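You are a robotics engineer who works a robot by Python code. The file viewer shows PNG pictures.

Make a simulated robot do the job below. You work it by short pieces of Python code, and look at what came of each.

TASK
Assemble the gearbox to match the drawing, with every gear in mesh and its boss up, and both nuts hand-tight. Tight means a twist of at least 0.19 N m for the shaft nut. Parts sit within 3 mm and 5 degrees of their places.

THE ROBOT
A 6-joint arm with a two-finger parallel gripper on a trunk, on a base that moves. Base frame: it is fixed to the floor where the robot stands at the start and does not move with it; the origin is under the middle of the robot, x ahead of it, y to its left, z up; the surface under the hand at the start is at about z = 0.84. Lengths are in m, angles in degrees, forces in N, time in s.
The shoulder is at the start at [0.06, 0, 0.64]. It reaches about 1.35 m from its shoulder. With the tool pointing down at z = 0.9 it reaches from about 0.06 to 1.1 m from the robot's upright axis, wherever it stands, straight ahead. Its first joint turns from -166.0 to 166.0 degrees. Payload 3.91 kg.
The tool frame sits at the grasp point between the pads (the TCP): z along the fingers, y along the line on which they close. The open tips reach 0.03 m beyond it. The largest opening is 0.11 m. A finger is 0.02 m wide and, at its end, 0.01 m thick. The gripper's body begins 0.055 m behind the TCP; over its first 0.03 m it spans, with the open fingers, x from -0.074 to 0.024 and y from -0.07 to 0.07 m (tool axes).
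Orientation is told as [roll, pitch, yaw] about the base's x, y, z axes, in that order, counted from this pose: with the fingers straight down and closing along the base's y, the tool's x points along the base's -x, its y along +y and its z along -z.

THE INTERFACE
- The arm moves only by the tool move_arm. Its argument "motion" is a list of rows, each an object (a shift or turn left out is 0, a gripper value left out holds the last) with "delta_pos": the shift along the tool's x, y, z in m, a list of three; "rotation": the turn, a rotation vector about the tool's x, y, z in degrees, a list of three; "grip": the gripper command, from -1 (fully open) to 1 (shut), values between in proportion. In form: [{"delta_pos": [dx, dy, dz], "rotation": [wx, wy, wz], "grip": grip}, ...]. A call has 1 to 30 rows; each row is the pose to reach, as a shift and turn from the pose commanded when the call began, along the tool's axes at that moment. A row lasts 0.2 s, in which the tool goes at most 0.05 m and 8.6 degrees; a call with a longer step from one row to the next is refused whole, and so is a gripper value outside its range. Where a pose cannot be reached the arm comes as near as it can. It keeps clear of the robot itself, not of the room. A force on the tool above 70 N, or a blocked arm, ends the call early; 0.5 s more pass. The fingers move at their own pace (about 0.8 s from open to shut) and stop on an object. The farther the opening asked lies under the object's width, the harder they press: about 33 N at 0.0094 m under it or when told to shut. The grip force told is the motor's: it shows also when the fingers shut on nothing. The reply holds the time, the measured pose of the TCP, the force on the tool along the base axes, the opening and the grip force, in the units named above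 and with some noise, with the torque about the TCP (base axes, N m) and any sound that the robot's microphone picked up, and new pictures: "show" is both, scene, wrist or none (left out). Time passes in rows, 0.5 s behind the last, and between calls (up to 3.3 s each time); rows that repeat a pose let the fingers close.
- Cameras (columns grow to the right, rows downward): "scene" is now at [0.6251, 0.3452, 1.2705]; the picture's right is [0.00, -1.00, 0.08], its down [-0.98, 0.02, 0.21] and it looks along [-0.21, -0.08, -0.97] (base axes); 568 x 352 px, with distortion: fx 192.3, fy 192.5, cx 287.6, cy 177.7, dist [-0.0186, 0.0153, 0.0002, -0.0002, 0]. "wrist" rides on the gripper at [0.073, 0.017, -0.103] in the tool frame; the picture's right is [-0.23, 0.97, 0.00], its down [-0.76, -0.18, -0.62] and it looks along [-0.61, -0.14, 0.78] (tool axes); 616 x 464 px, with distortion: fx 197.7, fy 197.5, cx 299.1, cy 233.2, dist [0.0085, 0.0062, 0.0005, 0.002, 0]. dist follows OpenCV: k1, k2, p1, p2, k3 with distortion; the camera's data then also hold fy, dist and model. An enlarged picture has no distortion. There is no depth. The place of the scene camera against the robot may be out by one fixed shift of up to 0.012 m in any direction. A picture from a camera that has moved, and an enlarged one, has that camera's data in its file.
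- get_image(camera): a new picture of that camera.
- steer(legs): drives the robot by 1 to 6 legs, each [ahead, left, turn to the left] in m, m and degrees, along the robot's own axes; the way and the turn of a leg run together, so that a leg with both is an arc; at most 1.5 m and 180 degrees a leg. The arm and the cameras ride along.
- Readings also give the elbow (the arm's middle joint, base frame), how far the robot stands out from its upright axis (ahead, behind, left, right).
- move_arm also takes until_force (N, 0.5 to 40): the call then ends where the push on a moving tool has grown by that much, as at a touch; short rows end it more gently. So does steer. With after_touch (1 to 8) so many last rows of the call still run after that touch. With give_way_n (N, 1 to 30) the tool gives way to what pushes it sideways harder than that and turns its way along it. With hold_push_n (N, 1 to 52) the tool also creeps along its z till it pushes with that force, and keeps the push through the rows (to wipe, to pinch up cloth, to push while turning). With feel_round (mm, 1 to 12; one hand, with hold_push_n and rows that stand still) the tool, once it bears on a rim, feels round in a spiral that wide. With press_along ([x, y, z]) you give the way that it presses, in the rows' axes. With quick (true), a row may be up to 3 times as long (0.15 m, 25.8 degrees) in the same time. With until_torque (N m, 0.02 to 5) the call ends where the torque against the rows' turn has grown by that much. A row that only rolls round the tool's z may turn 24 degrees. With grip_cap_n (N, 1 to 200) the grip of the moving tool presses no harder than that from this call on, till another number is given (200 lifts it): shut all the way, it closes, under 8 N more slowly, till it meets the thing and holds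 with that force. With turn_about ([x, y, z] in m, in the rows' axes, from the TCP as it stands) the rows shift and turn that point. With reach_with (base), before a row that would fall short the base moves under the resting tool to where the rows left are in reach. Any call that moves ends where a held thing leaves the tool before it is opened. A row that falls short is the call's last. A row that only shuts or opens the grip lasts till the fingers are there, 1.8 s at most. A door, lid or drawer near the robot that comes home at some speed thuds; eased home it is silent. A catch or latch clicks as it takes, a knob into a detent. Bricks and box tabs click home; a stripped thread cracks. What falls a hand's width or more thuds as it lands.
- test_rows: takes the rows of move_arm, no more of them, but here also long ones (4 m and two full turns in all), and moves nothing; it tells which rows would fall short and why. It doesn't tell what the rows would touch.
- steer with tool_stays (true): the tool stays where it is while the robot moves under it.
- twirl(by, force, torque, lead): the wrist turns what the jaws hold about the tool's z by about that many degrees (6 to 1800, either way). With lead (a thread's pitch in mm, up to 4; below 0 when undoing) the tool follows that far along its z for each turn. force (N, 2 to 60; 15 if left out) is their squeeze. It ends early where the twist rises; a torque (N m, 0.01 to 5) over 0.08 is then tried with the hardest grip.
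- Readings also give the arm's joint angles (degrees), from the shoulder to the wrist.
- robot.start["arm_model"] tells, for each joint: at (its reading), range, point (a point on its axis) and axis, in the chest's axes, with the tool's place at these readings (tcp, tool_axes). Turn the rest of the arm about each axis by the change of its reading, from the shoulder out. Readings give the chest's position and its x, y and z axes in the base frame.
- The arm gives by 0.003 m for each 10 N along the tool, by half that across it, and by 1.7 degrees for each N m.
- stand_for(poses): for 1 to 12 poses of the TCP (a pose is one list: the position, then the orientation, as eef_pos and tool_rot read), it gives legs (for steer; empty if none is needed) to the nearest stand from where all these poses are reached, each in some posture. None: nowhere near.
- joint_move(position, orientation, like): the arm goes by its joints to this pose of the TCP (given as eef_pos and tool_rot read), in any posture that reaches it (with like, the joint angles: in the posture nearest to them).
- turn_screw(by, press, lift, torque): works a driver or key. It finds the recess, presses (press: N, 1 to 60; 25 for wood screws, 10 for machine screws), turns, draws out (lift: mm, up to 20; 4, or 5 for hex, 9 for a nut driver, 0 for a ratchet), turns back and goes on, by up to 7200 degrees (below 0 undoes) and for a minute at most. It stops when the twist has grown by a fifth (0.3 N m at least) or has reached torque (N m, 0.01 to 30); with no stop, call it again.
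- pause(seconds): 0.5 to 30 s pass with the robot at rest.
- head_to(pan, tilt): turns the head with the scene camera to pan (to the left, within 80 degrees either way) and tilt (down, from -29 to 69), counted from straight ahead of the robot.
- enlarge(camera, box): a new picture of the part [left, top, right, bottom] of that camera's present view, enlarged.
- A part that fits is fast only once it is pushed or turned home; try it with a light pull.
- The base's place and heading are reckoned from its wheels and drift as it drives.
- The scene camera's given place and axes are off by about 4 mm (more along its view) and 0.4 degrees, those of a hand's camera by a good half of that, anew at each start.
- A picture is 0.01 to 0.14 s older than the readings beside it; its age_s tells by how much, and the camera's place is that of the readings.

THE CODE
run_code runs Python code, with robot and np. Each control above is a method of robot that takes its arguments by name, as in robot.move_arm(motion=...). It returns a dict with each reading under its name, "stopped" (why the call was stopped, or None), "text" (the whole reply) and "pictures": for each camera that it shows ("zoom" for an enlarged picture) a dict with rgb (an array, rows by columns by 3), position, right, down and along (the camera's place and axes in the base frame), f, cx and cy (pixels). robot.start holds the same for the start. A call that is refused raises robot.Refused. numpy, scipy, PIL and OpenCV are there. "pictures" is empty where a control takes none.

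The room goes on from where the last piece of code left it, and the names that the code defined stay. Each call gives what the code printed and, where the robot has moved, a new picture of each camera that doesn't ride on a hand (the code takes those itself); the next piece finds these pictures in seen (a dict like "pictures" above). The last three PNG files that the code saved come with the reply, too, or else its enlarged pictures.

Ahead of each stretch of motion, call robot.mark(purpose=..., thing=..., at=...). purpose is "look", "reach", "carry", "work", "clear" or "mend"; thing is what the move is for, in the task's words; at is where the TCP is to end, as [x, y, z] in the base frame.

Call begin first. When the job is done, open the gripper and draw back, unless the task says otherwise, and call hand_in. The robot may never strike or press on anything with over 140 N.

Request:
begin()

```text
The code runs in /workdir/runs/start0.
clock: 0.0
eef_pos: [0.5367, 0.3536, 1.2464]
tool_rot: [-0.1, 0.0, 0.0]
wrist_force: [-0.6, 0.1, 0.6]
torque: [0.03, -0.01, 0.02]
width: 0.1099
finger_force: 0.1
joint angles: [-36.6, 4.2, 0.0, 66.4, -0.1, 109.4, 36.6]
elbow: [0.131, 0.0523, 1.2277]
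robot x, y, heading: [0.0016, -0.0017, -0.0]
stands out: [0.657, 0.305, 0.424, 0.305]
chest position: [0.0614, 0.0009, 0.6389]
chest axes: [[1.0, 0.0, -0.0028], [0.0, 1.0, -0.0014], [0.0028, 0.0014, 1.0]]
head pan, tilt: [-4.6, 12.0]
at 0 s; pictures: scene
```

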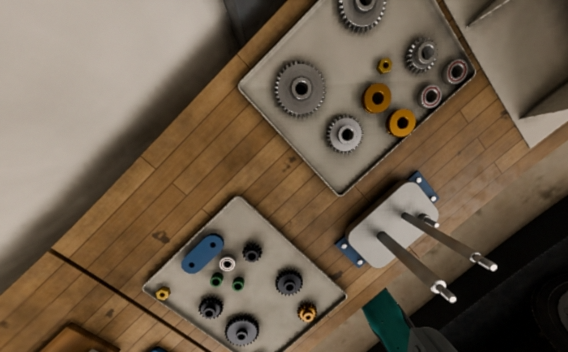

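```python
from PIL import Image
import json
def show(d):
    for k,v in d.items():
        if k=='pictures':
            for c,p in v.items(): print(c,{a:(b if a!='rgb' else b.shape) for a,b in p.items()})
        else: print(k,v)
show(robot.start)
r=robot.get_image(camera='wrist'); show(r)
Image.fromarray(r['pictures']['wrist']['rgb']).resize((1232,928),Image.LANCZOS).save('w.png')
r=robot.get_image(camera='scene')
Image.fromarray(r['pictures']['scene']['rgb']).resize((1704,1056),Image.LANCZOS).save('s.png')
```

```text
stopped None
text clock: 0.0
eef_pos: [0.5367, 0.3536, 1.2464]
tool_rot: [-0.1, 0.0, 0.0]
wrist_force: [-0.6, 0.1, 0.6]
torque: [0.03, -0.01, 0.02]
width: 0.1099
finger_force: 0.1
joint angles: [-36.6, 4.2, 0.0, 66.4, -0.1, 109.4, 36.6]
elbow: [0.131, 0.0523, 1.2277]
robot x, y, heading: [0.0016, -0.0017, -0.0]
stands out: [0.657, 0.305, 0.424, 0.305]
chest position: [0.0614, 0.0009, 0.6389]
chest axes: [[1.0, 0.0, -0.0028], [0.0, 1.0, -0.0014], [0.0028, 0.0014, 1.0]]
head pan, tilt: [-4.6, 12.0]
clock 0.0
eef_pos [0.5367, 0.3536, 1.2464]
tool_rot [-0.1, 0.0, 0.0]
wrist_force [-0.6, 0.1, 0.6]
torque [0.03, -0.01, 0.02]
width 0.1099
finger_force 0.1
joint angles [-36.6, 4.2, 0.0, 66.4, -0.1, 109.4, 36.6]
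elbow [0.131, 0.0523, 1.2277]
robot x, y, heading [0.0016, -0.0017, -0.0]
stands out [0.657, 0.305, 0.424, 0.305]
chest position [0.0614, 0.0009, 0.6389]
chest axes [[1.0, 0.0, -0.0028], [0.0, 1.0, -0.0014], [0.0028, 0.0014, 1.0]]
head pan, tilt [-4.6, 12.0]
scene {'position': array([0.6251, 0.3452, 1.2705]), 'right': array([ 2.000e-04, -9.967e-01,  8.130e-02]), 'down': array([-0.9781,  0.0168,  0.2075]), 'along': array([-0.2082, -0.0796, -0.9749]), 'f': 192.3, 'cx': 287.6, 'cy': 177.7, 'fy': 192.5, 'dist': array([-0.0186,  0.0153,  0.0002, -0.0002,  0.    ]), 'model': 'radial', 'age_s': 0.017, 'rgb': (352, 568, 3)}
wrist {'position': array([0.4648, 0.3704, 1.3493]), 'right': array([ 0.2288,  0.9735, -0.001 ]), 'down': array([ 0.7623, -0.1785,  0.6221]), 'along': array([ 0.6054, -0.1431, -0.783 ]), 'f': 197.7, 'cx': 299.1, 'cy': 233.2, 'fy': 197.5, 'dist': array([0.0085, 0.0062, 0.0005, 0.002 , 0.    ]), 'model': 'radial', 'age_s': 0.022, 'rgb': (464, 616, 3)}
arm_model {'at': [-36.64, 4.16, 0.0, 66.37, -0.06, 109.36, 36.62], 'range': [[-164.0, 164.0], [-84.0, 118.0], [0.0, 0.0], [2.0, 147.0], [-164.0, 164.0], [-115.0, 115.0], [-172.0, 172.0]], 'point': [[-0.0014, -0.0007, -0.1493], [-0.0018, -0.0009, 0.0007], [0.0081, 0.0066, 0.1781], [0.0681, 0.0515, 0.5888], [0.1879, 0.1407, 0.6912], [0.4691, 0.35, 0.8163], [0.4694, 0.3501, 0.7463]], 'axis': [[0.0028, 0.0014, -1.0], [-0.5968, 0.8024, -0.0006], [0.0, 0.0, 0.0], [-0.5968, 0.8024, -0.0006], [0.7556, 0.5623, 0.3361], [-0.5965, 0.8026, -0.0016], [0.0049, 0.0016, -1.0]], 'slides': [False, False, False, False, False, False, False], 'tcp': [0.4701, 0.3503, 0.6113], 'tool_axes': [[-1.0, -0.0001, -0.0049], [-0.0001, 1.0, 0.0016], [0.0049, 0.0016, -1.0]]}
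stopped None
text taken
taken 
wrist {'position': array([0.4648, 0.3704, 1.3493]), 'right': array([ 0.2288,  0.9735, -0.001 ]), 'down': array([ 0.7623, -0.1785,  0.6221]), 'along': array([ 0.6054, -0.1431, -0.783 ]), 'f': 197.7, 'cx': 299.1, 'cy': 233.2, 'fy': 197.5, 'dist': array([0.0085, 0.0062, 0.0005, 0.002 , 0.    ]), 'model': 'radial', 'age_s': 0.022, 'rgb': (464, 616, 3)}
at 0 s; pictures: w.png, s.png
```

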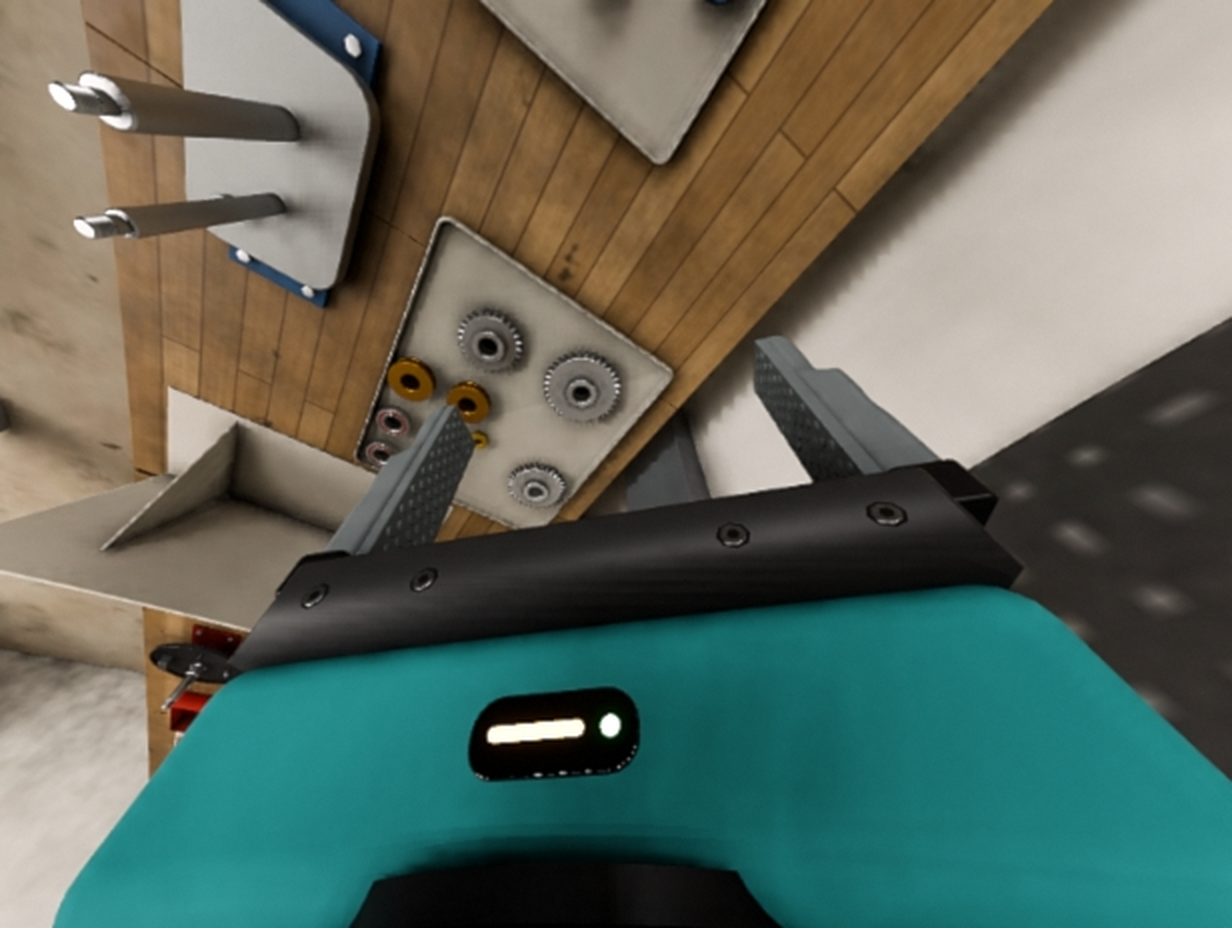

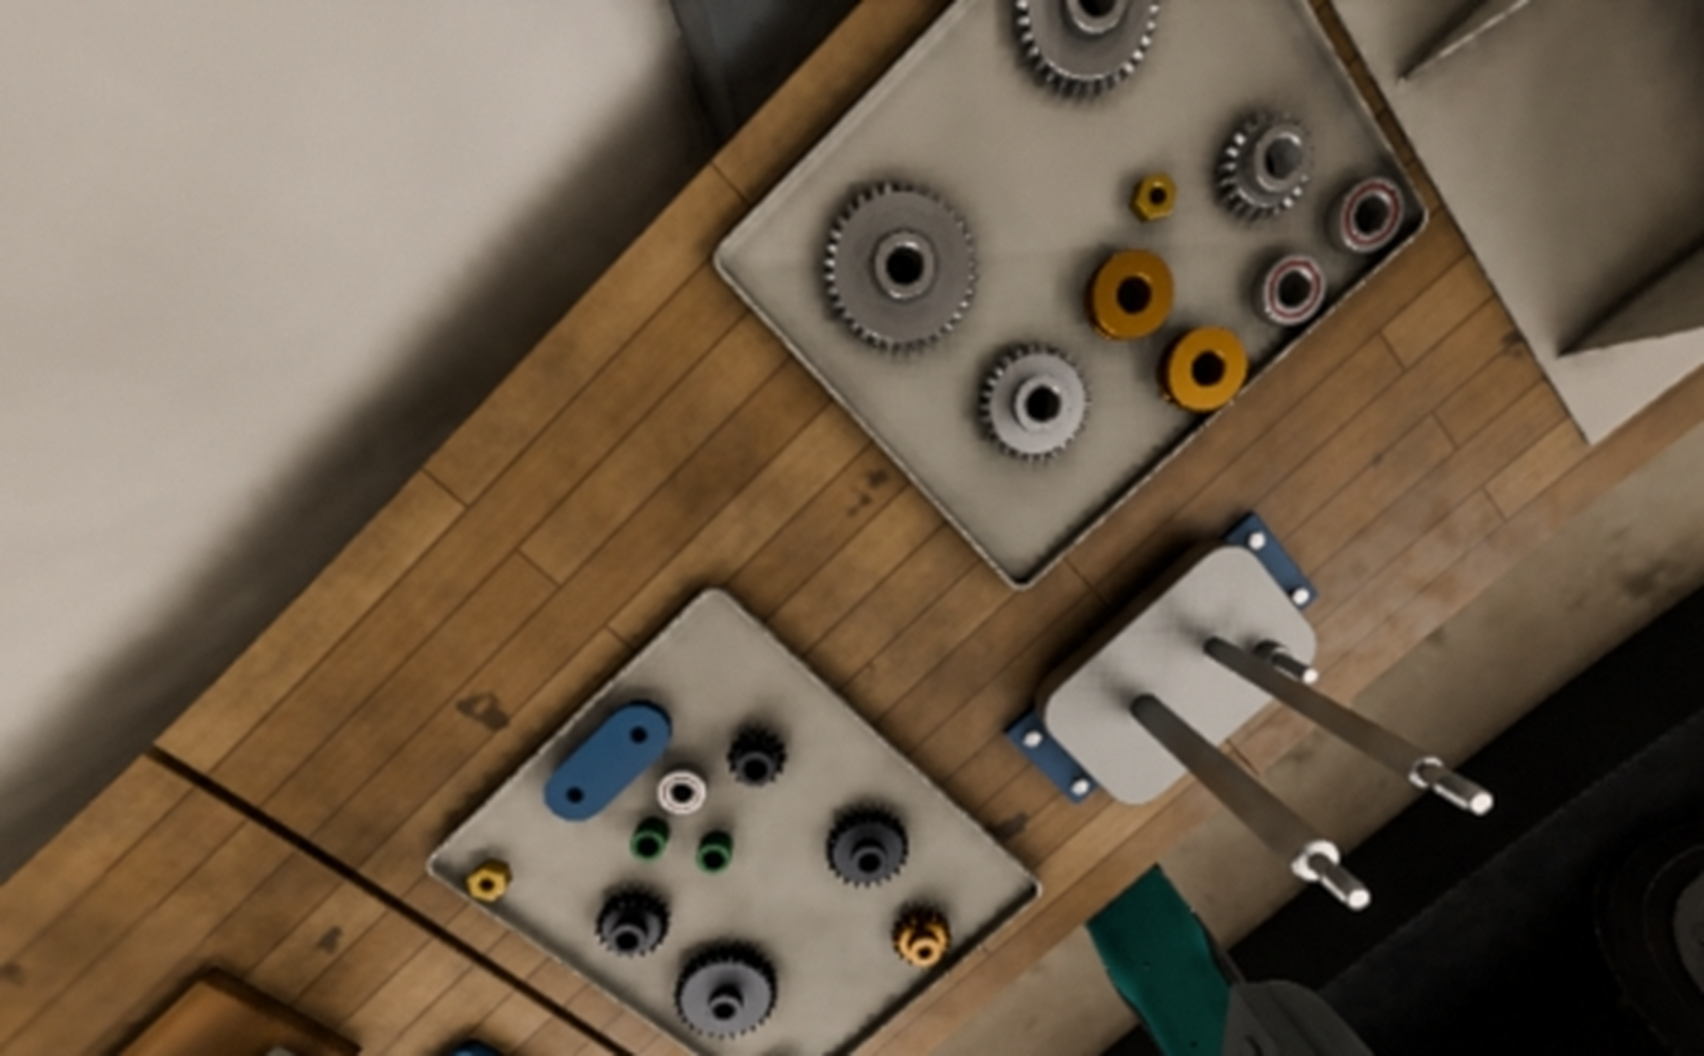

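```python
import cv2
from scipy.spatial.transform import Rotation as Rot
np.set_printoptions(precision=4,suppress=True)
def ray(p,u,v):
    K=np.array([[p['f'],0,p['cx']],[0,p.get('fy',p['f']),p['cy']],[0,0,1.]])
    d=p.get('dist',None)
    if d is None: d=np.zeros(5)
    x,y=cv2.undistortPoints(np.array([[[u,v]]],float),K,np.array(d,float))[0,0]
    r=np.array(p['right'])*x+np.array(p['down'])*y+np.array(p['along'])
    return np.array(p['position']),r/np.linalg.norm(r)
def onz(p,u,v,z):
    o,r=ray(p,u,v); return o+r*(z-o[2])/r[2]
def proj(p,P):
    P=np.atleast_2d(P)-np.array(p['position'])
    c=np.stack([P@p['right'],P@p['down'],P@p['along']],1)
    K=np.array([[p['f'],0,p['cx']],[0,p.get('fy',p['f']),p['cy']],[0,0,1.]])
    d=p.get('dist',None)
    if d is None: d=np.zeros(5)
    return cv2.projectPoints(c.reshape(-1,1,3),np.zeros(3),np.zeros(3),K,np.array(d,float))[0].reshape(-1,2)
def tri(obs):
    A=np.zeros((3,3));b=np.zeros(3)
    rs=[ray(*o) for o in obs]
    for o,r in rs:
        M=np.eye(3)-np.outer(r,r);A+=M;b+=M@o
    X=np.linalg.solve(A,b)
    return X,[float(np.linalg.norm(np.cross(X-o,r))) for o,r in rs]
def zoom(cam,box,name=None):
    r=robot.enlarge(camera=cam,box=list(box)); p=r['pictures']['zoom']
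    if name: Image.fromarray(p['rgb']).save(name)
    return p
S0=robot.get_image(camera='scene')['pictures']['scene']; W0=robot.get_image(camera='wrist')['pictures']['wrist']
z1=zoom('scene',[230,0,490,200],'a.png'); z2=zoom('scene',[130,185,360,352],'b.png'); z3=zoom('scene',[320,150,520,320],'c.png')
for z in (z1,z2,z3): print({a:(b if a!='rgb' else b.shape) for a,b in z.items()})
for n,(u,v) in dict(standcorner=(530,147),base=(385,222),tray1=(340,195),tray2=(236,196),edgeA=(0,295),edgeB=(288,0),edgeC=(568,122),edgeD=(312,350)).items(): print(n,onz(S0,u,v,0.84))
```

```text
{'position': array([0.6251, 0.3452, 1.2705]), 'right': array([ 0.0002, -0.9967,  0.0813]), 'down': array([-0.9781,  0.0168,  0.2075]), 'along': array([-0.2082, -0.0796, -0.9749]), 'f': 336.5, 'cx': 157.1, 'cy': 311.8, 'age_s': 0.017, 'rgb': (351, 568, 3)}
{'position': array([0.6251, 0.3452, 1.2705]), 'right': array([ 0.0002, -0.9967,  0.0813]), 'down': array([-0.9781,  0.0168,  0.2075]), 'along': array([-0.2082, -0.0796, -0.9749]), 'f': 403.2, 'cx': 373.6, 'cy': -15.5, 'age_s': 0.017, 'rgb': (351, 568, 3)}
{'position': array([0.6251, 0.3452, 1.2705]), 'right': array([ 0.0002, -0.9967,  0.0813]), 'down': array([-0.9781,  0.0168,  0.2075]), 'along': array([-0.2082, -0.0796, -0.9749]), 'f': 395.3, 'cx': 12.9, 'cy': 57.2, 'age_s': 0.017, 'rgb': (351, 568, 3)}
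standcorner [ 0.5999 -0.2859  0.84  ]
base [0.4141 0.0619 0.84  ]
tray1 [0.4886 0.1838 0.84  ]
tray2 [0.4923 0.4288 0.84  ]
edgeA [0.2795 0.9476 0.84  ]
edgeB [0.8831 0.3093 0.84  ]
edgeC [ 0.657  -0.3578  0.84  ]
edgeD [0.0233 0.2391 0.84  ]
at 0 s; pictures: a.png, b.png, c.png
```

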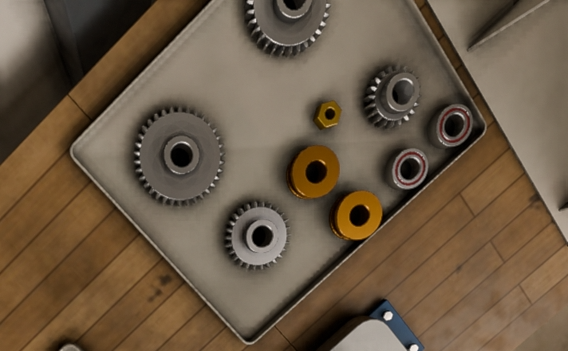

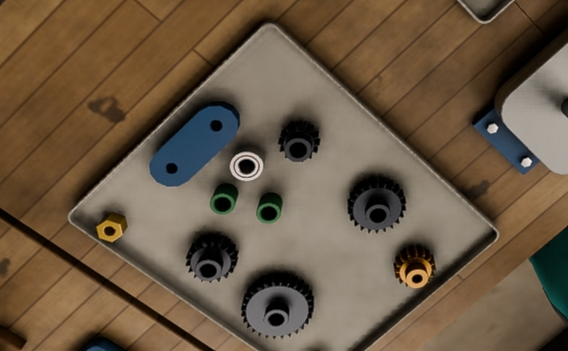

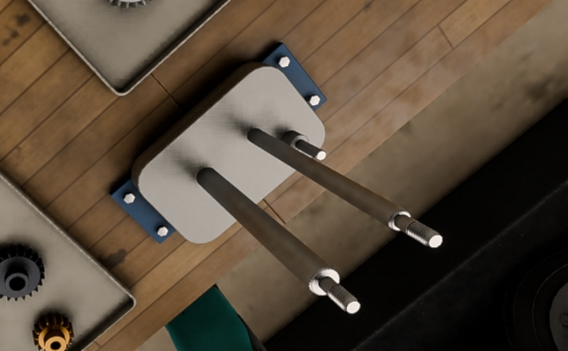

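```python
robot.mark(purpose='look',thing='drawing',at=[0.5367,0.3536,1.2464])
r=robot.head_to(pan=-65,tilt=0); show(r)
S1=r['pictures']['scene']
```

```text
stopped None
text clock: 1.7
eef_pos: [0.537, 0.3538, 1.2461]
tool_rot: [-0.1, 0.1, 0.0]
wrist_force: [-0.2, 0.6, 0.3]
torque: [-0.01, -0.01, -0.01]
width: 0.1099
finger_force: 0.1
joint angles: [-36.7, 4.2, 0.0, 66.4, -0.1, 109.4, 36.6]
elbow: [0.1325, 0.0552, 1.2263]
robot x, y, heading: [0.0016, -0.0017, -0.0]
stands out: [0.664, 0.305, 0.424, 0.305]
chest position: [0.0614, 0.0009, 0.6389]
chest axes: [[1.0, 0.0, -0.0028], [0.0, 1.0, -0.0014], [0.0028, 0.0014, 1.0]]
head pan, tilt: [-65.0, 0.0]
clock 1.7
eef_pos [0.537, 0.3538, 1.2461]
tool_rot [-0.1, 0.1, 0.0]
wrist_force [-0.2, 0.6, 0.3]
torque [-0.01, -0.01, -0.01]
width 0.1099
finger_force 0.1
joint angles [-36.7, 4.2, 0.0, 66.4, -0.1, 109.4, 36.6]
elbow [0.1325, 0.0552, 1.2263]
robot x, y, heading [0.0016, -0.0017, -0.0]
stands out [0.664, 0.305, 0.424, 0.305]
chest position [0.0614, 0.0009, 0.6389]
chest axes [[1.0, 0.0, -0.0028], [0.0, 1.0, -0.0014], [0.0028, 0.0014, 1.0]]
head pan, tilt [-65.0, 0.0]
scene {'position': array([0.6475, 0.2606, 1.3323]), 'right': array([ 0.0014, -0.4212,  0.9069]), 'down': array([-1.    , -0.0004,  0.0014]), 'along': array([-0.0003, -0.9069, -0.4212]), 'f': 192.3, 'cx': 287.6, 'cy': 177.7, 'fy': 192.5, 'dist': array([-0.0186,  0.0153,  0.0002, -0.0002,  0.    ]), 'model': 'radial', 'age_s': 0.013, 'rgb': (352, 568, 3)}
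at 2 s; pictures: scene
```

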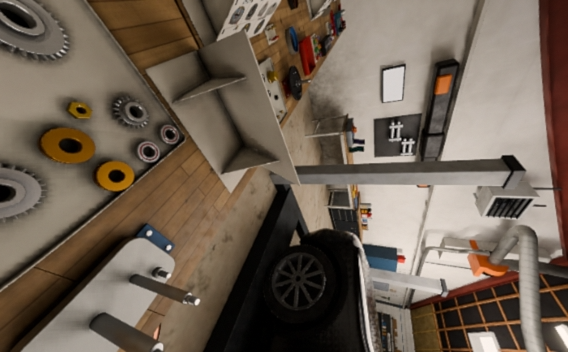

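```python
z1=zoom('scene',[180,0,320,88],'a.png'); z2=zoom('scene',[350,90,450,175],'b.png'); z3=zoom('scene',[130,0,400,200],'c.png')
```

```text
at 2 s; pictures: a.png, b.png, c.png
```

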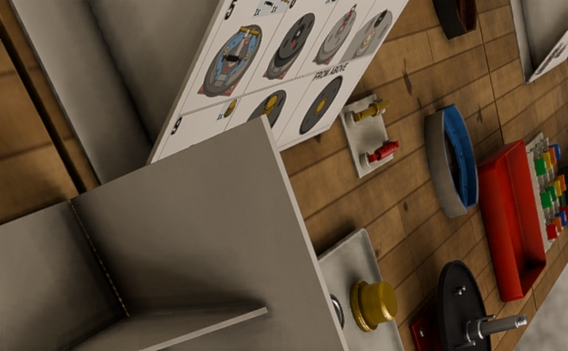

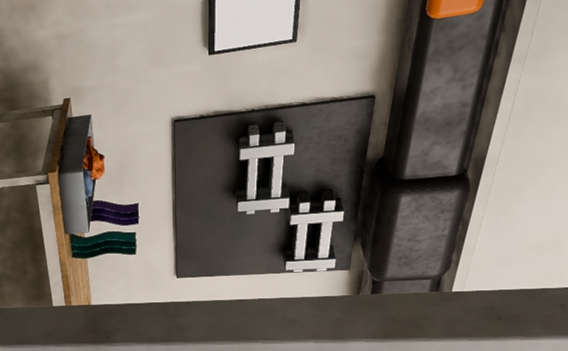

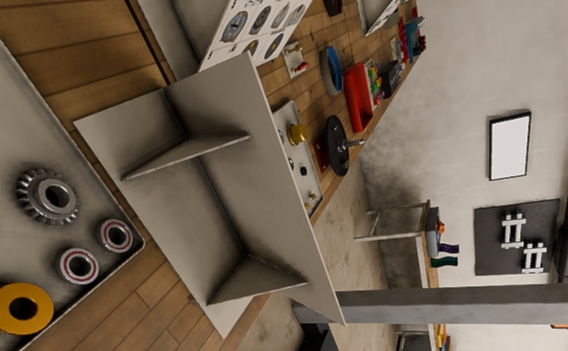

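```python
for n,(u,v) in dict(c1=(75,121),c2=(225,337),c3=(165,86),c4=(253,297),g1=(124,179),g2=(209,302),gb1=(187,139),gb2=(247,256)).items(): print(n,onz(z3,u,v,0.84))
print(onz(S0,530,147,0.84), onz(W0,84,193.5,0.84))
print('top', tri([(z3,345,323),(W0,0,287)]))
for zz in (1.0,1.05,1.1,1.15): print(zz,onz(z3,345,323,zz),onz(z3,248,52,zz))
print(tri([(z3,249,135),(W0,52,274)]),tri([(z3,307,282),(W0,52,274)]))
```

```text
c1 [ 0.9028 -0.0078  0.84  ]
c2 [ 0.5935 -0.3011  0.84  ]
c3 [ 1.0362 -0.1497  0.84  ]
c4 [ 0.6827 -0.3985  0.84  ]
g1 [ 0.8496 -0.0763  0.84  ]
g2 [ 0.6668 -0.2543  0.84  ]
gb1 [ 0.9673 -0.1979  0.84  ]
gb2 [ 0.7774 -0.3754  0.84  ]
[ 0.5999 -0.2859  0.84  ] [ 0.5818 -0.2786  0.84  ]
top (array([ 0.631 , -0.2011,  1.1408]), [0.011153699412430206, 0.011153699412429802])
1.0 [ 0.6171 -0.5939  1.    ] [ 1.0575 -0.1705  1.    ]
1.05 [ 0.6217 -0.4653  1.05  ] [ 0.9958 -0.1057  1.05  ]
1.1 [ 0.6263 -0.3367  1.1   ] [ 0.9341 -0.0408  1.1   ]
1.15 [ 0.6308 -0.2082  1.15  ] [0.8724 0.0241 1.15  ]
(array([0.4688, 0.4765, 1.448 ]), [0.06262697579910796, 0.06262697579910775]) (array([ 0.707 , -0.327 ,  1.0194]), [0.0036698345329153987, 0.003669834532915514])
at 2 s; pictures: none, as the robot has not moved
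```

```python
robot.mark(purpose='look',thing='drawing',at=[0.5367,0.3536,1.2464])
r=robot.head_to(pan=40,tilt=30)
S2=r['pictures']['scene']; print({a:b for a,b in S2.items() if a!='rgb'})
Image.fromarray(S2['rgb']).resize((1704,1056),Image.LANCZOS).save('s.png')
```

```text
{'position': array([0.5924, 0.4195, 1.2977]), 'right': array([-0.0009, -0.7674, -0.6412]), 'down': array([-0.8652, -0.3209,  0.3853]), 'along': array([-0.5014,  0.5551, -0.6637]), 'f': 192.3, 'cx': 287.6, 'cy': 177.7, 'fy': 192.5, 'dist': array([-0.0186,  0.0153,  0.0002, -0.0002,  0.    ]), 'model': 'radial', 'age_s': 0.027}
at 4 s; pictures: scene, s.png
```

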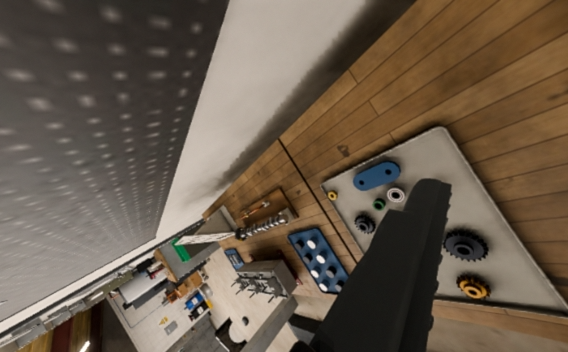

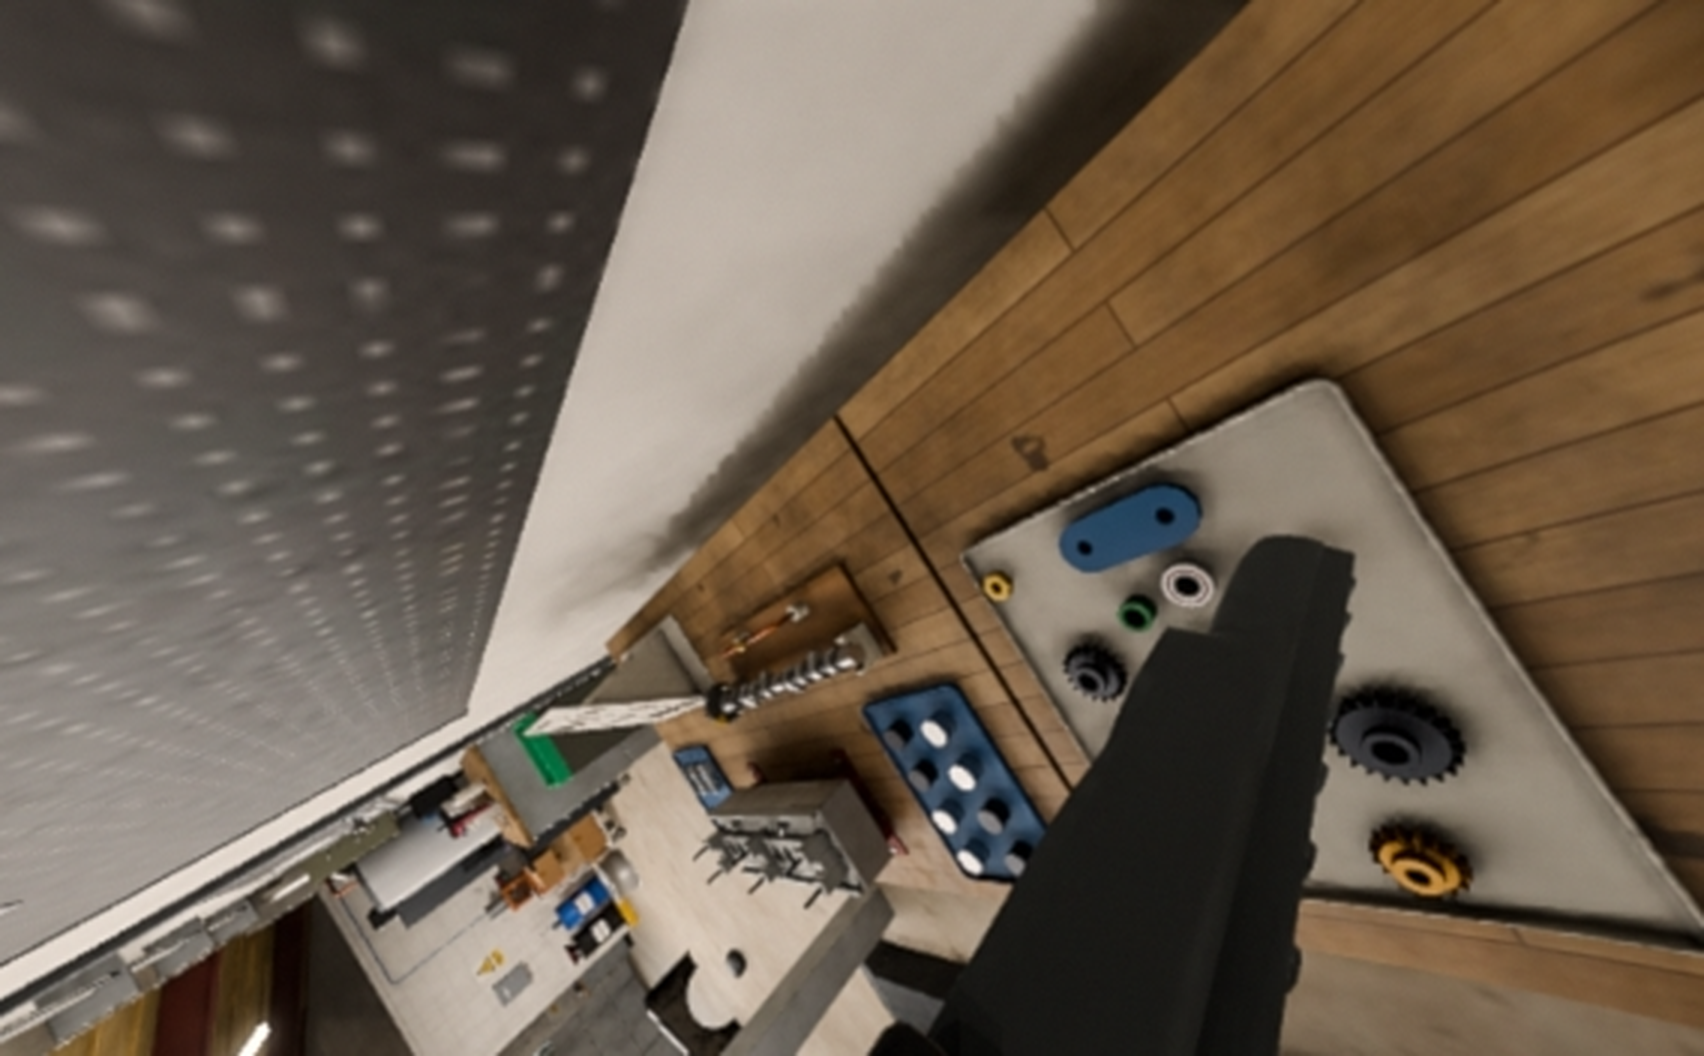

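```python
def crop(p,box,s=6,name='c.png',grid=10,pts=None):
    from PIL import ImageDraw
    l,t,r_,b=box
    im=Image.fromarray(p['rgb']).crop(box).resize(((r_-l)*s,(b-t)*s),Image.BICUBIC)
    d=ImageDraw.Draw(im)
    if grid:
        for x in range((l//grid+1)*grid,r_,grid):
            X=(x-l+.5)*s; d.line([X,0,X,6],fill=(255,255,0)); 
            if x%(2*grid)==0: d.text((X-8,8),str(x),fill=(255,255,0))
        for y in range((t//grid+1)*grid,b,grid):
            Y=(y-t+.5)*s; d.line([0,Y,6,Y],fill=(255,255,0))
            if y%(2*grid)==0: d.text((8,Y-5),str(y),fill=(255,255,0))
    if pts is not None:
        for u,v in pts:
            X=(u-l+.5)*s;Y=(v-t+.5)*s; d.ellipse([X-1.5,Y-1.5,X+1.5,Y+1.5],fill=(255,0,0))
    if name: im.save(name)
    return im
print('A top',tri([(S0,452.5,298.7),(W0,31,48),(S1,158,347)]))
print('A top',tri([(S0,452.5,298.7),(W0,31,48)]))
print('B top',tri([(S0,493.3,266.7),(W0,42,113),(S1,196,301)]))
print('A bot',tri([(S0,380.5,235),(W0,143,62),(S1,96,322)]))
print('B bot',tri([(S0,404,215),(W0,139,102),(S1,134,279)]))
print('C top',tri([(S0,436.3,224.5),(S1,169,276)]))
print('gear',tri([(S0,301,88.3),(W0,290.5,196.5)]),tri([(S0,346.7,134),(W0,244,172.5)]))
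print('tray corner',tri([(S0,340,195.5),(W0,222,108.5)]),tri([(S0,236.5,196.5),(W0,330,81.5),(S2,441,127)]))
am=robot.start['arm_model']
CH=np.array(robot.start['chest position']); CA=np.array(robot.start['chest axes']).T
def fk(q,full=False):
    T=np.eye(4); pts=[]
    for i in range(7):
        p=np.array(am['point'][i]); a=np.array(am['axis'][i])
        pts.append((T@np.r_[p,1])[:3])
        if np.linalg.norm(a)<.5: continue
        R=Rot.from_rotvec(a/np.linalg.norm(a)*np.radians(q[i]-am['at'][i])).as_matrix()
        M=np.eye(4);M[:3,:3]=R;M[:3,3]=p-R@p
        T=T@M
    tcp=(T@np.r_[am['tcp'],1])[:3]; R=T[:3,:3]@np.array(am['tool_axes']).T
    if full: return CH+CA@tcp,CA@R,[CH+CA@p for p in pts]
    return CH+CA@tcp,CA@R
print(fk(am['at'],True))
```

```text
A top (array([0.3806, 0.0729, 1.0322]), [0.00822904567319587, 0.004394223875086808, 0.00851941387969179])
A top (array([0.3786, 0.0733, 1.0368]), [0.004952093249982982, 0.004952093249983058])
B top (array([0.43  , 0.0197, 1.0386]), [0.005960928380343651, 0.005749081742949015, 0.0032557469813649623])
A bot (array([0.3812, 0.0823, 0.853 ]), [0.006130243310384774, 0.004395015390752016, 0.004382983164578971])
B bot (array([0.4317, 0.0253, 0.8511]), [0.0058266237155168285, 0.006353487990882538, 0.00601399769271576])
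C top (array([ 0.4291, -0.0193,  0.9042]), [0.005083885476795859, 0.005083885476795821])
gear (array([0.728 , 0.281 , 0.8281]), [0.0010257537677655537, 0.0010257537677656264]) (array([0.6314, 0.1729, 0.8229]), [0.002833438788231335, 0.0028334387882312686])
tray corner (array([0.4817, 0.1816, 0.8219]), [0.00436495896075641, 0.004364958960756286]) (array([0.4902, 0.429 , 0.8309]), [0.0018340836268544028, 0.0010374356973675634, 0.0028302364037677413])
(array([0.5332, 0.3521, 1.2484]), array([[-1.    , -0.0001,  0.0021],
       [-0.0001,  1.    ,  0.0002],
       [-0.0021,  0.0002, -1.    ]]), [array([ 0.0596, -0.    ,  0.4896]), array([0.0596, 0.    , 0.6396]), array([0.07  , 0.0077, 0.817 ]), array([0.1311, 0.0532, 1.2274]), array([0.2512, 0.1426, 1.3294]), array([0.5328, 0.352 , 1.4534]), array([0.5329, 0.352 , 1.3834])])
at 4 s; pictures: none, as the robot has not moved
```

```python
from scipy.interpolate import CubicSpline, PchipInterpolator
from scipy.spatial.transform import Slerp, RotationSpline
R0=np.diag([-1.,1,-1])
def Rof(rpy): return Rot.from_euler('xyz',rpy,degrees=True).as_matrix()@R0
def rpyof(R): return Rot.from_matrix(R@R0).as_euler('xyz',degrees=True)
def rot(ax,deg):
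    ax=np.array(ax,float); return Rot.from_rotvec(ax/np.linalg.norm(ax)*np.radians(deg)).as_matrix()
def Rz(d): return rot([0,0,1],d)
ST={'p':np.array(r['eef_pos']),'R':Rof(r['tool_rot']),'g':-1.0,'last':r}
ST['p']=np.array([0.537,0.3538,1.2461]); ST['R']=Rof([-0.1,0.05,0])
def gw(w): return float(np.clip(1-2*w/0.11,-1,1))
def mkrows(poses,p0=None,Rs=None):
    p0=ST['p'] if p0 is None else p0; Rs=ST['R'] if Rs is None else Rs
    rows=[]
    for p,R,g in poses:
        row={'delta_pos':[float(x) for x in Rs.T@(np.array(p)-p0)],'rotation':[float(x) for x in np.degrees(Rot.from_matrix(Rs.T@R).as_rotvec())]}
        if g is not None: row['grip']=float(g)
        rows.append(row)
    return rows
def plan(wps,v=0.045,w=8.0,ease=True,start=None):
    """wps: list of (p,R,g); smooth path from the commanded pose"""
    s0=start or (ST['p'],ST['R'],ST['g'])
    P=[np.array(s0[0],float)];RR=[s0[1]];G=[s0[2]]
    for p,R,g in wps:
        P.append(np.array(p,float));RR.append(RR[-1] if R is None else R);G.append(G[-1] if g is None else g)
    P=np.array(P);t=[0]
    for i in range(1,len(P)):
        t.append(t[-1]+max(np.linalg.norm(P[i]-P[i-1])/v,np.degrees(Rot.from_matrix(RR[i-1].T@RR[i]).magnitude())/w,0.05))
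    t=np.array(t); f=PchipInterpolator(t,P); sl=Slerp(t,Rot.from_matrix(np.array(RR)))
    tt=np.linspace(0,t[-1],600); pp=f(tt); rr=sl(tt)
    ds=np.maximum(np.linalg.norm(np.diff(pp,axis=0),axis=1)/v,np.degrees((rr[:-1].inv()*rr[1:]).magnitude())/w)+1e-9
    s=np.r_[0,np.cumsum(ds)]; L=s[-1]
    if ease and L>1.2:
        n=int(np.ceil(L+1.0)); wt=np.ones(n); wt[0]=.55; wt[-1]=.45
    else:
        n=max(1,int(np.ceil(L))); wt=np.ones(n)
    ss=np.cumsum(wt)/wt.sum()*L
    tq=np.clip(np.interp(ss,s,tt),0,t[-1])
    return [(f(x),sl(x).as_matrix(),float(np.interp(x,t,G))) for x in tq]
def brief(r):
    print('t',r.get('clock'),'p',r['eef_pos'],'rot',r['tool_rot'],'F',r['wrist_force'],'T',r['torque'],'w',r['width'],'ff',r['finger_force'],'q',r['joint angles'],'STOP:' ,r['stopped'])
    known=('clock','eef_pos','tool_rot','wrist_force','torque','width','finger_force','joint angles','elbow','robot x','stands out','chest','head pan')
    for l in r['text'].split('\n'):
        if not l.startswith(known): print('   >',l)
def run(poses,quiet=False,**kw):
    r=None
    while poses:
        chunk,poses=poses[:30],poses[30:]
        r=robot.move_arm(motion=mkrows(chunk),**kw)
        ST['last']=r
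        gs=[g for _,_,g in chunk if g is not None]
        if gs: ST['g']=gs[-1]
        if r['stopped'] or 'hold_push_n' in kw or 'give_way_n' in kw:
            ST['p']=np.array(r['eef_pos']);ST['R']=Rof(r['tool_rot'])
            if not quiet: brief(r)
            if r['stopped']: return r
        else:
            ST['p']=np.array(chunk[-1][0]);ST['R']=chunk[-1][1]
            if not quiet: brief(r)
    return r
def test(poses): 
    r=robot.test_rows(motion=mkrows(poses[:30])); print(len(poses),r['text'])
Rl=rot([0.6,0.8,0],-20)@Rof([0,0,40])
print(Rl[:,2],rpyof(Rl))
pl=plan([([0.68,0.03,1.25],rot([0.6,0.8,0],-8)@Rof([0,0,16]),None),([0.76,-0.27,1.23],rot([0.6,0.8,0],-15)@Rof([0,0,29]),None),([0.80,-0.55,1.14],Rl,None)])
test(pl)
```

```text
[ 0.2736 -0.2052 -0.9397] [-19.5171  -4.456   40.7667]
23 every row is in reach
at 4 s; pictures: scene
```

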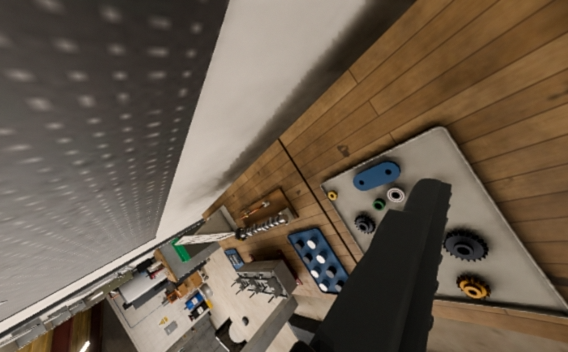

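```python
Rs=Rof([-0.1,0,0]);ps=np.array([0.5367,0.3536,1.2464])
WC={k:Rs.T@np.array(W0[k]) for k in('right','down','along')};WC['position']=Rs.T@(W0['position']-ps)
def wristcam(p,R):
    d=dict(W0); d.update({k:R@WC[k] for k in('right','down','along')}); d['position']=p+R@WC['position']; return d
board=np.array([[0.626,-0.35,1.095],[0.94,-0.05,1.095],[1.03,-0.15,0.85],[0.715,-0.44,0.85]])
for yaw in (30,40,55,70):
    R=rot([0.6,0.8,0],-20)@Rof([0,0,yaw]); c=wristcam(np.array([0.80,-0.55,1.14]),R); print(yaw,c['position'],proj(c,board).round().tolist())
```

```text
30 [ 0.7034 -0.552   1.2218] [[195515.0, -50269.0], [640.0, 405.0], [457.0, 255.0], [473.0, 39.0]]
40 [ 0.7076 -0.5635  1.2256] [[6168.0, -413.0], [547.0, 412.0], [425.0, 272.0], [468.0, 80.0]]
55 [ 0.7177 -0.5788  1.2318] [[1156.0, 315.0], [451.0, 420.0], [380.0, 289.0], [452.0, 130.0]]
70 [ 0.7314 -0.5906  1.2384] [[725.0, 365.0], [377.0, 424.0], [339.0, 298.0], [431.0, 170.0]]
at 4 s; pictures: none, as the robot has not moved
```

```python
robot.mark(purpose='look',thing='drawing',at=[0.80,-0.55,1.14])
r=run(pl,show='both')
S3=r['pictures']['scene'];W3=r['pictures']['wrist']
print({a:b for a,b in S3.items() if a!='rgb'})
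Image.fromarray(W3['rgb']).save('w.png')
```

```text
t 9.9 p [0.8003, -0.5518, 1.1412] rot [-19.2, -4.7, 40.5] F [0.1, 0.5, 1.3] T [0.0, -0.02, 0.01] w 0.1099 ff 0.1 q [36.8, 30.4, 0.0, 41.9, 0.2, 87.6, -76.5] STOP: None
   > joints allow a turn about the tool's z of: [240.0, -90.0]
{'position': array([ 0.7885, -0.458 ,  1.1726]), 'right': array([ 0.6289, -0.6928, -0.3528]), 'down': array([-0.5704, -0.7195,  0.3961]), 'along': array([-0.5283, -0.0478, -0.8477]), 'f': 192.3, 'cx': 287.6, 'cy': 177.7, 'fy': 192.5, 'dist': array([-0.0186,  0.0153,  0.0002, -0.0002,  0.    ]), 'model': 'radial', 'age_s': 0.022}
at 10 s; pictures: scene, w.png
```

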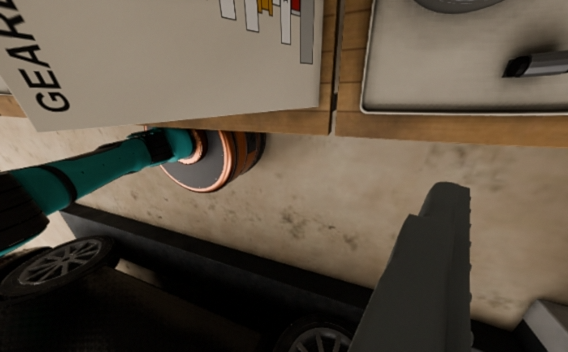

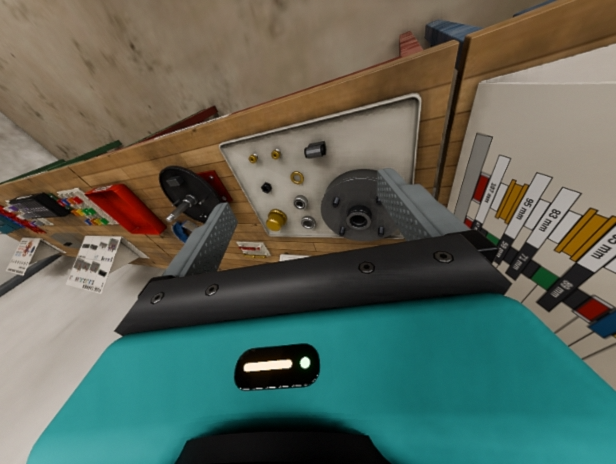

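```python
r=robot.head_to(pan=52,tilt=-25)
S4=r['pictures']['scene']; print({a:b for a,b in S4.items() if a!='rgb'})
Image.fromarray(S4['rgb']).resize((1704,1056),Image.LANCZOS).rotate(-90,expand=True).save('s.png')
```

```text
{'position': array([ 0.8544, -0.3899,  1.206 ]), 'right': array([ 0.5794, -0.6115, -0.5388]), 'down': array([-0.8135, -0.3931, -0.4287]), 'along': array([ 0.0504,  0.6867, -0.7252]), 'f': 192.3, 'cx': 287.6, 'cy': 177.7, 'fy': 192.5, 'dist': array([-0.0186,  0.0153,  0.0002, -0.0002,  0.    ]), 'model': 'radial', 'age_s': 0.025}
at 12 s; pictures: scene, s.png
```

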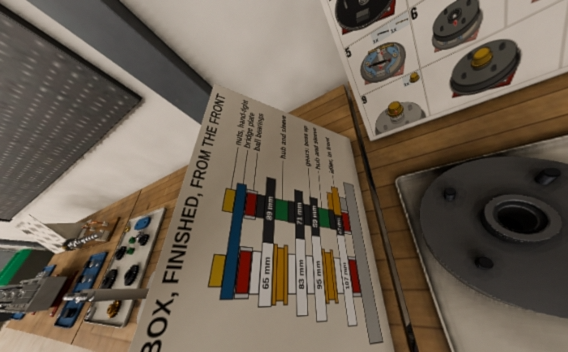

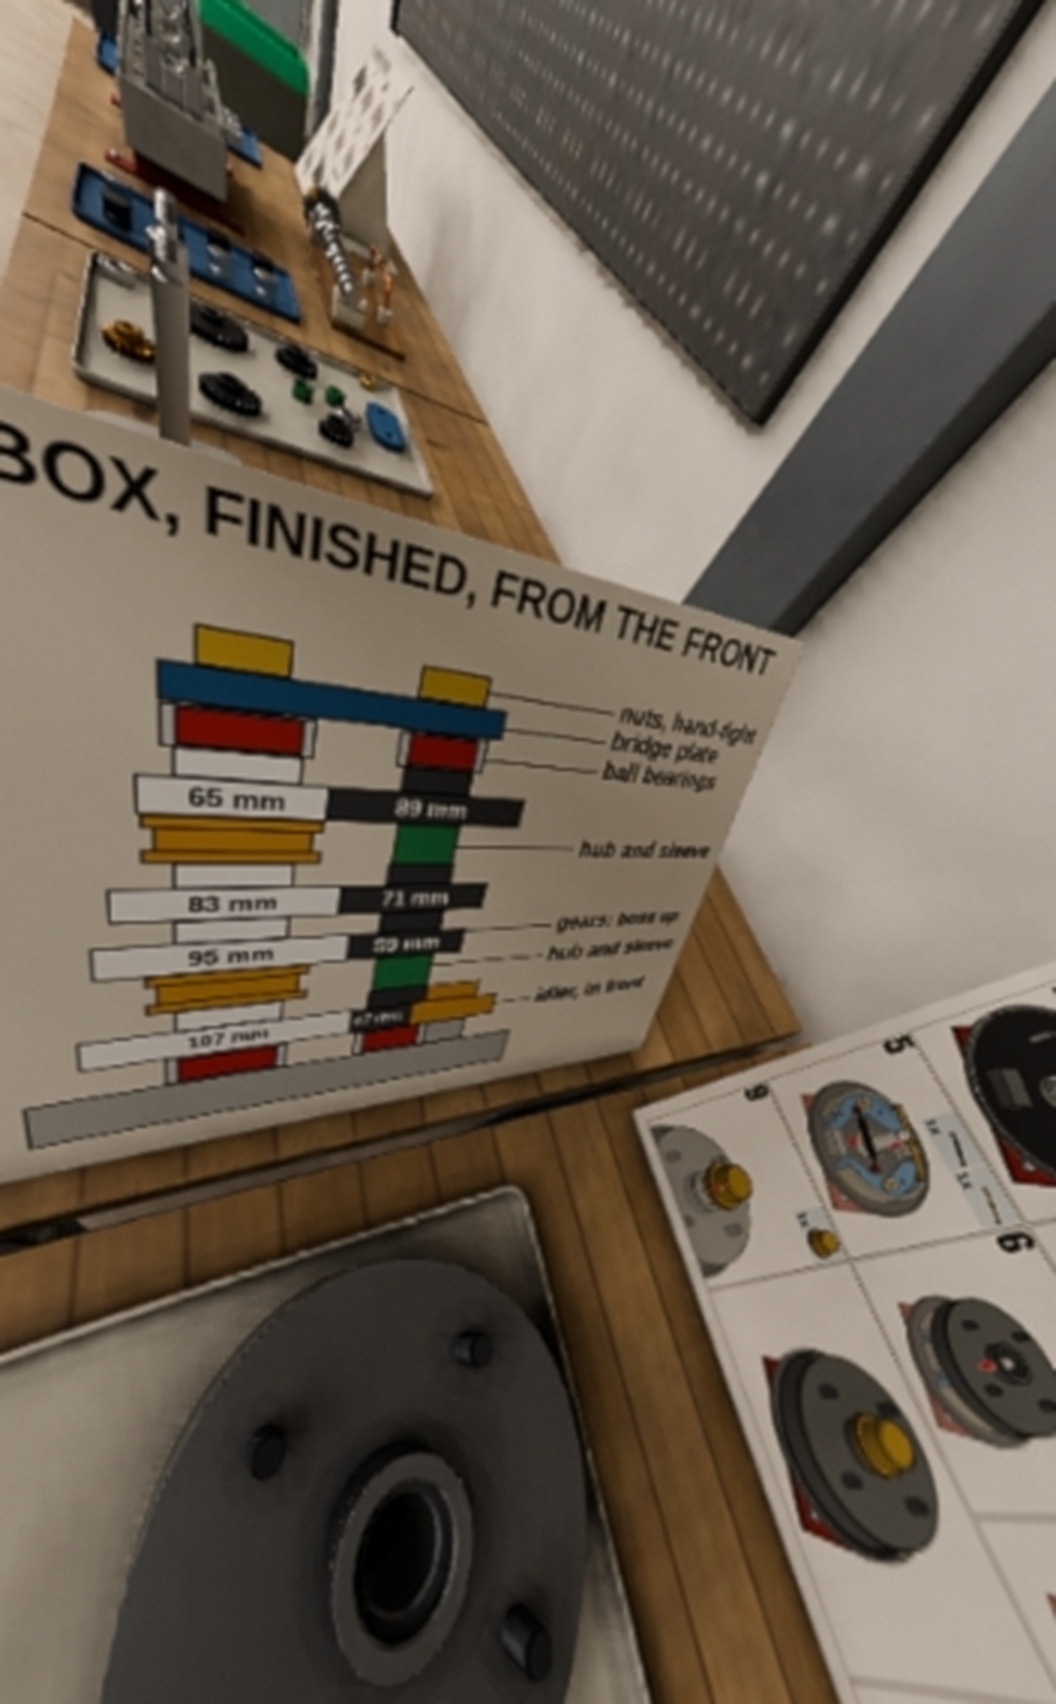

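```python
def hires(cam,box,s=5):
    """mosaic of enlargements; undistorted pinhole picture"""
    base=robot.get_image(camera=cam)['pictures'][cam]; H,W=base['rgb'].shape[:2]
    l,t,r_,b=box; l=max(l,0);t=max(t,0);r_=min(r_,W);b=min(b,H)
    tw,th=int(W/s),int(H/s)
    nx=max(1,int(np.ceil((r_-l-tw)/(tw*0.9)))+1); ny=max(1,int(np.ceil((b-t-th)/(th*0.9)))+1)
    xs=np.linspace(l,r_-tw,nx) if r_-l>tw else [np.clip((l+r_-tw)/2,0,W-tw)]
    ys=np.linspace(t,b-th,ny) if b-t>th else [np.clip((t+b-th)/2,0,H-th)]
    f=base['f']*s; cx=(base['cx']-l+.5)*s-.5; cy=(base['cy']-t+.5)*s-.5
    w,h=int((r_-l)*s),int((b-t)*s)
    acc=np.zeros((h,w,3),np.float32);wt=np.zeros((h,w),np.float32)
    for y in ys:
        for x in xs:
            z=robot.enlarge(camera=cam,box=[int(x),int(y),int(x)+tw,int(y)+th])['pictures']['zoom']
            k=f/z['f']; M=np.array([[k,0,cx-k*z['cx']],[0,k,cy-k*z['cy']]])
            hh,ww=z['rgb'].shape[:2]
            m=np.minimum.outer(np.minimum(np.arange(hh)+1,hh-np.arange(hh)),np.minimum(np.arange(ww)+1,ww-np.arange(ww))).astype(np.float32).clip(0,25)
            mm=cv2.warpAffine(m,M,(w,h)); acc+=cv2.warpAffine(z['rgb'].astype(np.float32),M,(w,h),flags=cv2.INTER_CUBIC,borderMode=cv2.BORDER_REPLICATE)*mm[...,None]; wt+=mm
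    out={k:np.array(z[k]) for k in('position','right','down','along')}
    out.update(f=f,cx=cx,cy=cy,rgb=(acc/np.maximum(wt,1e-6)[...,None]).clip(0,255).astype(np.uint8))
    return out
D=hires('scene',[130,70,410,352],5.5)
Image.fromarray(D['rgb']).save('d.png'); print(D['rgb'].shape)
```

```text
(1551, 1540, 3)
at 12 s; pictures: d.png
```

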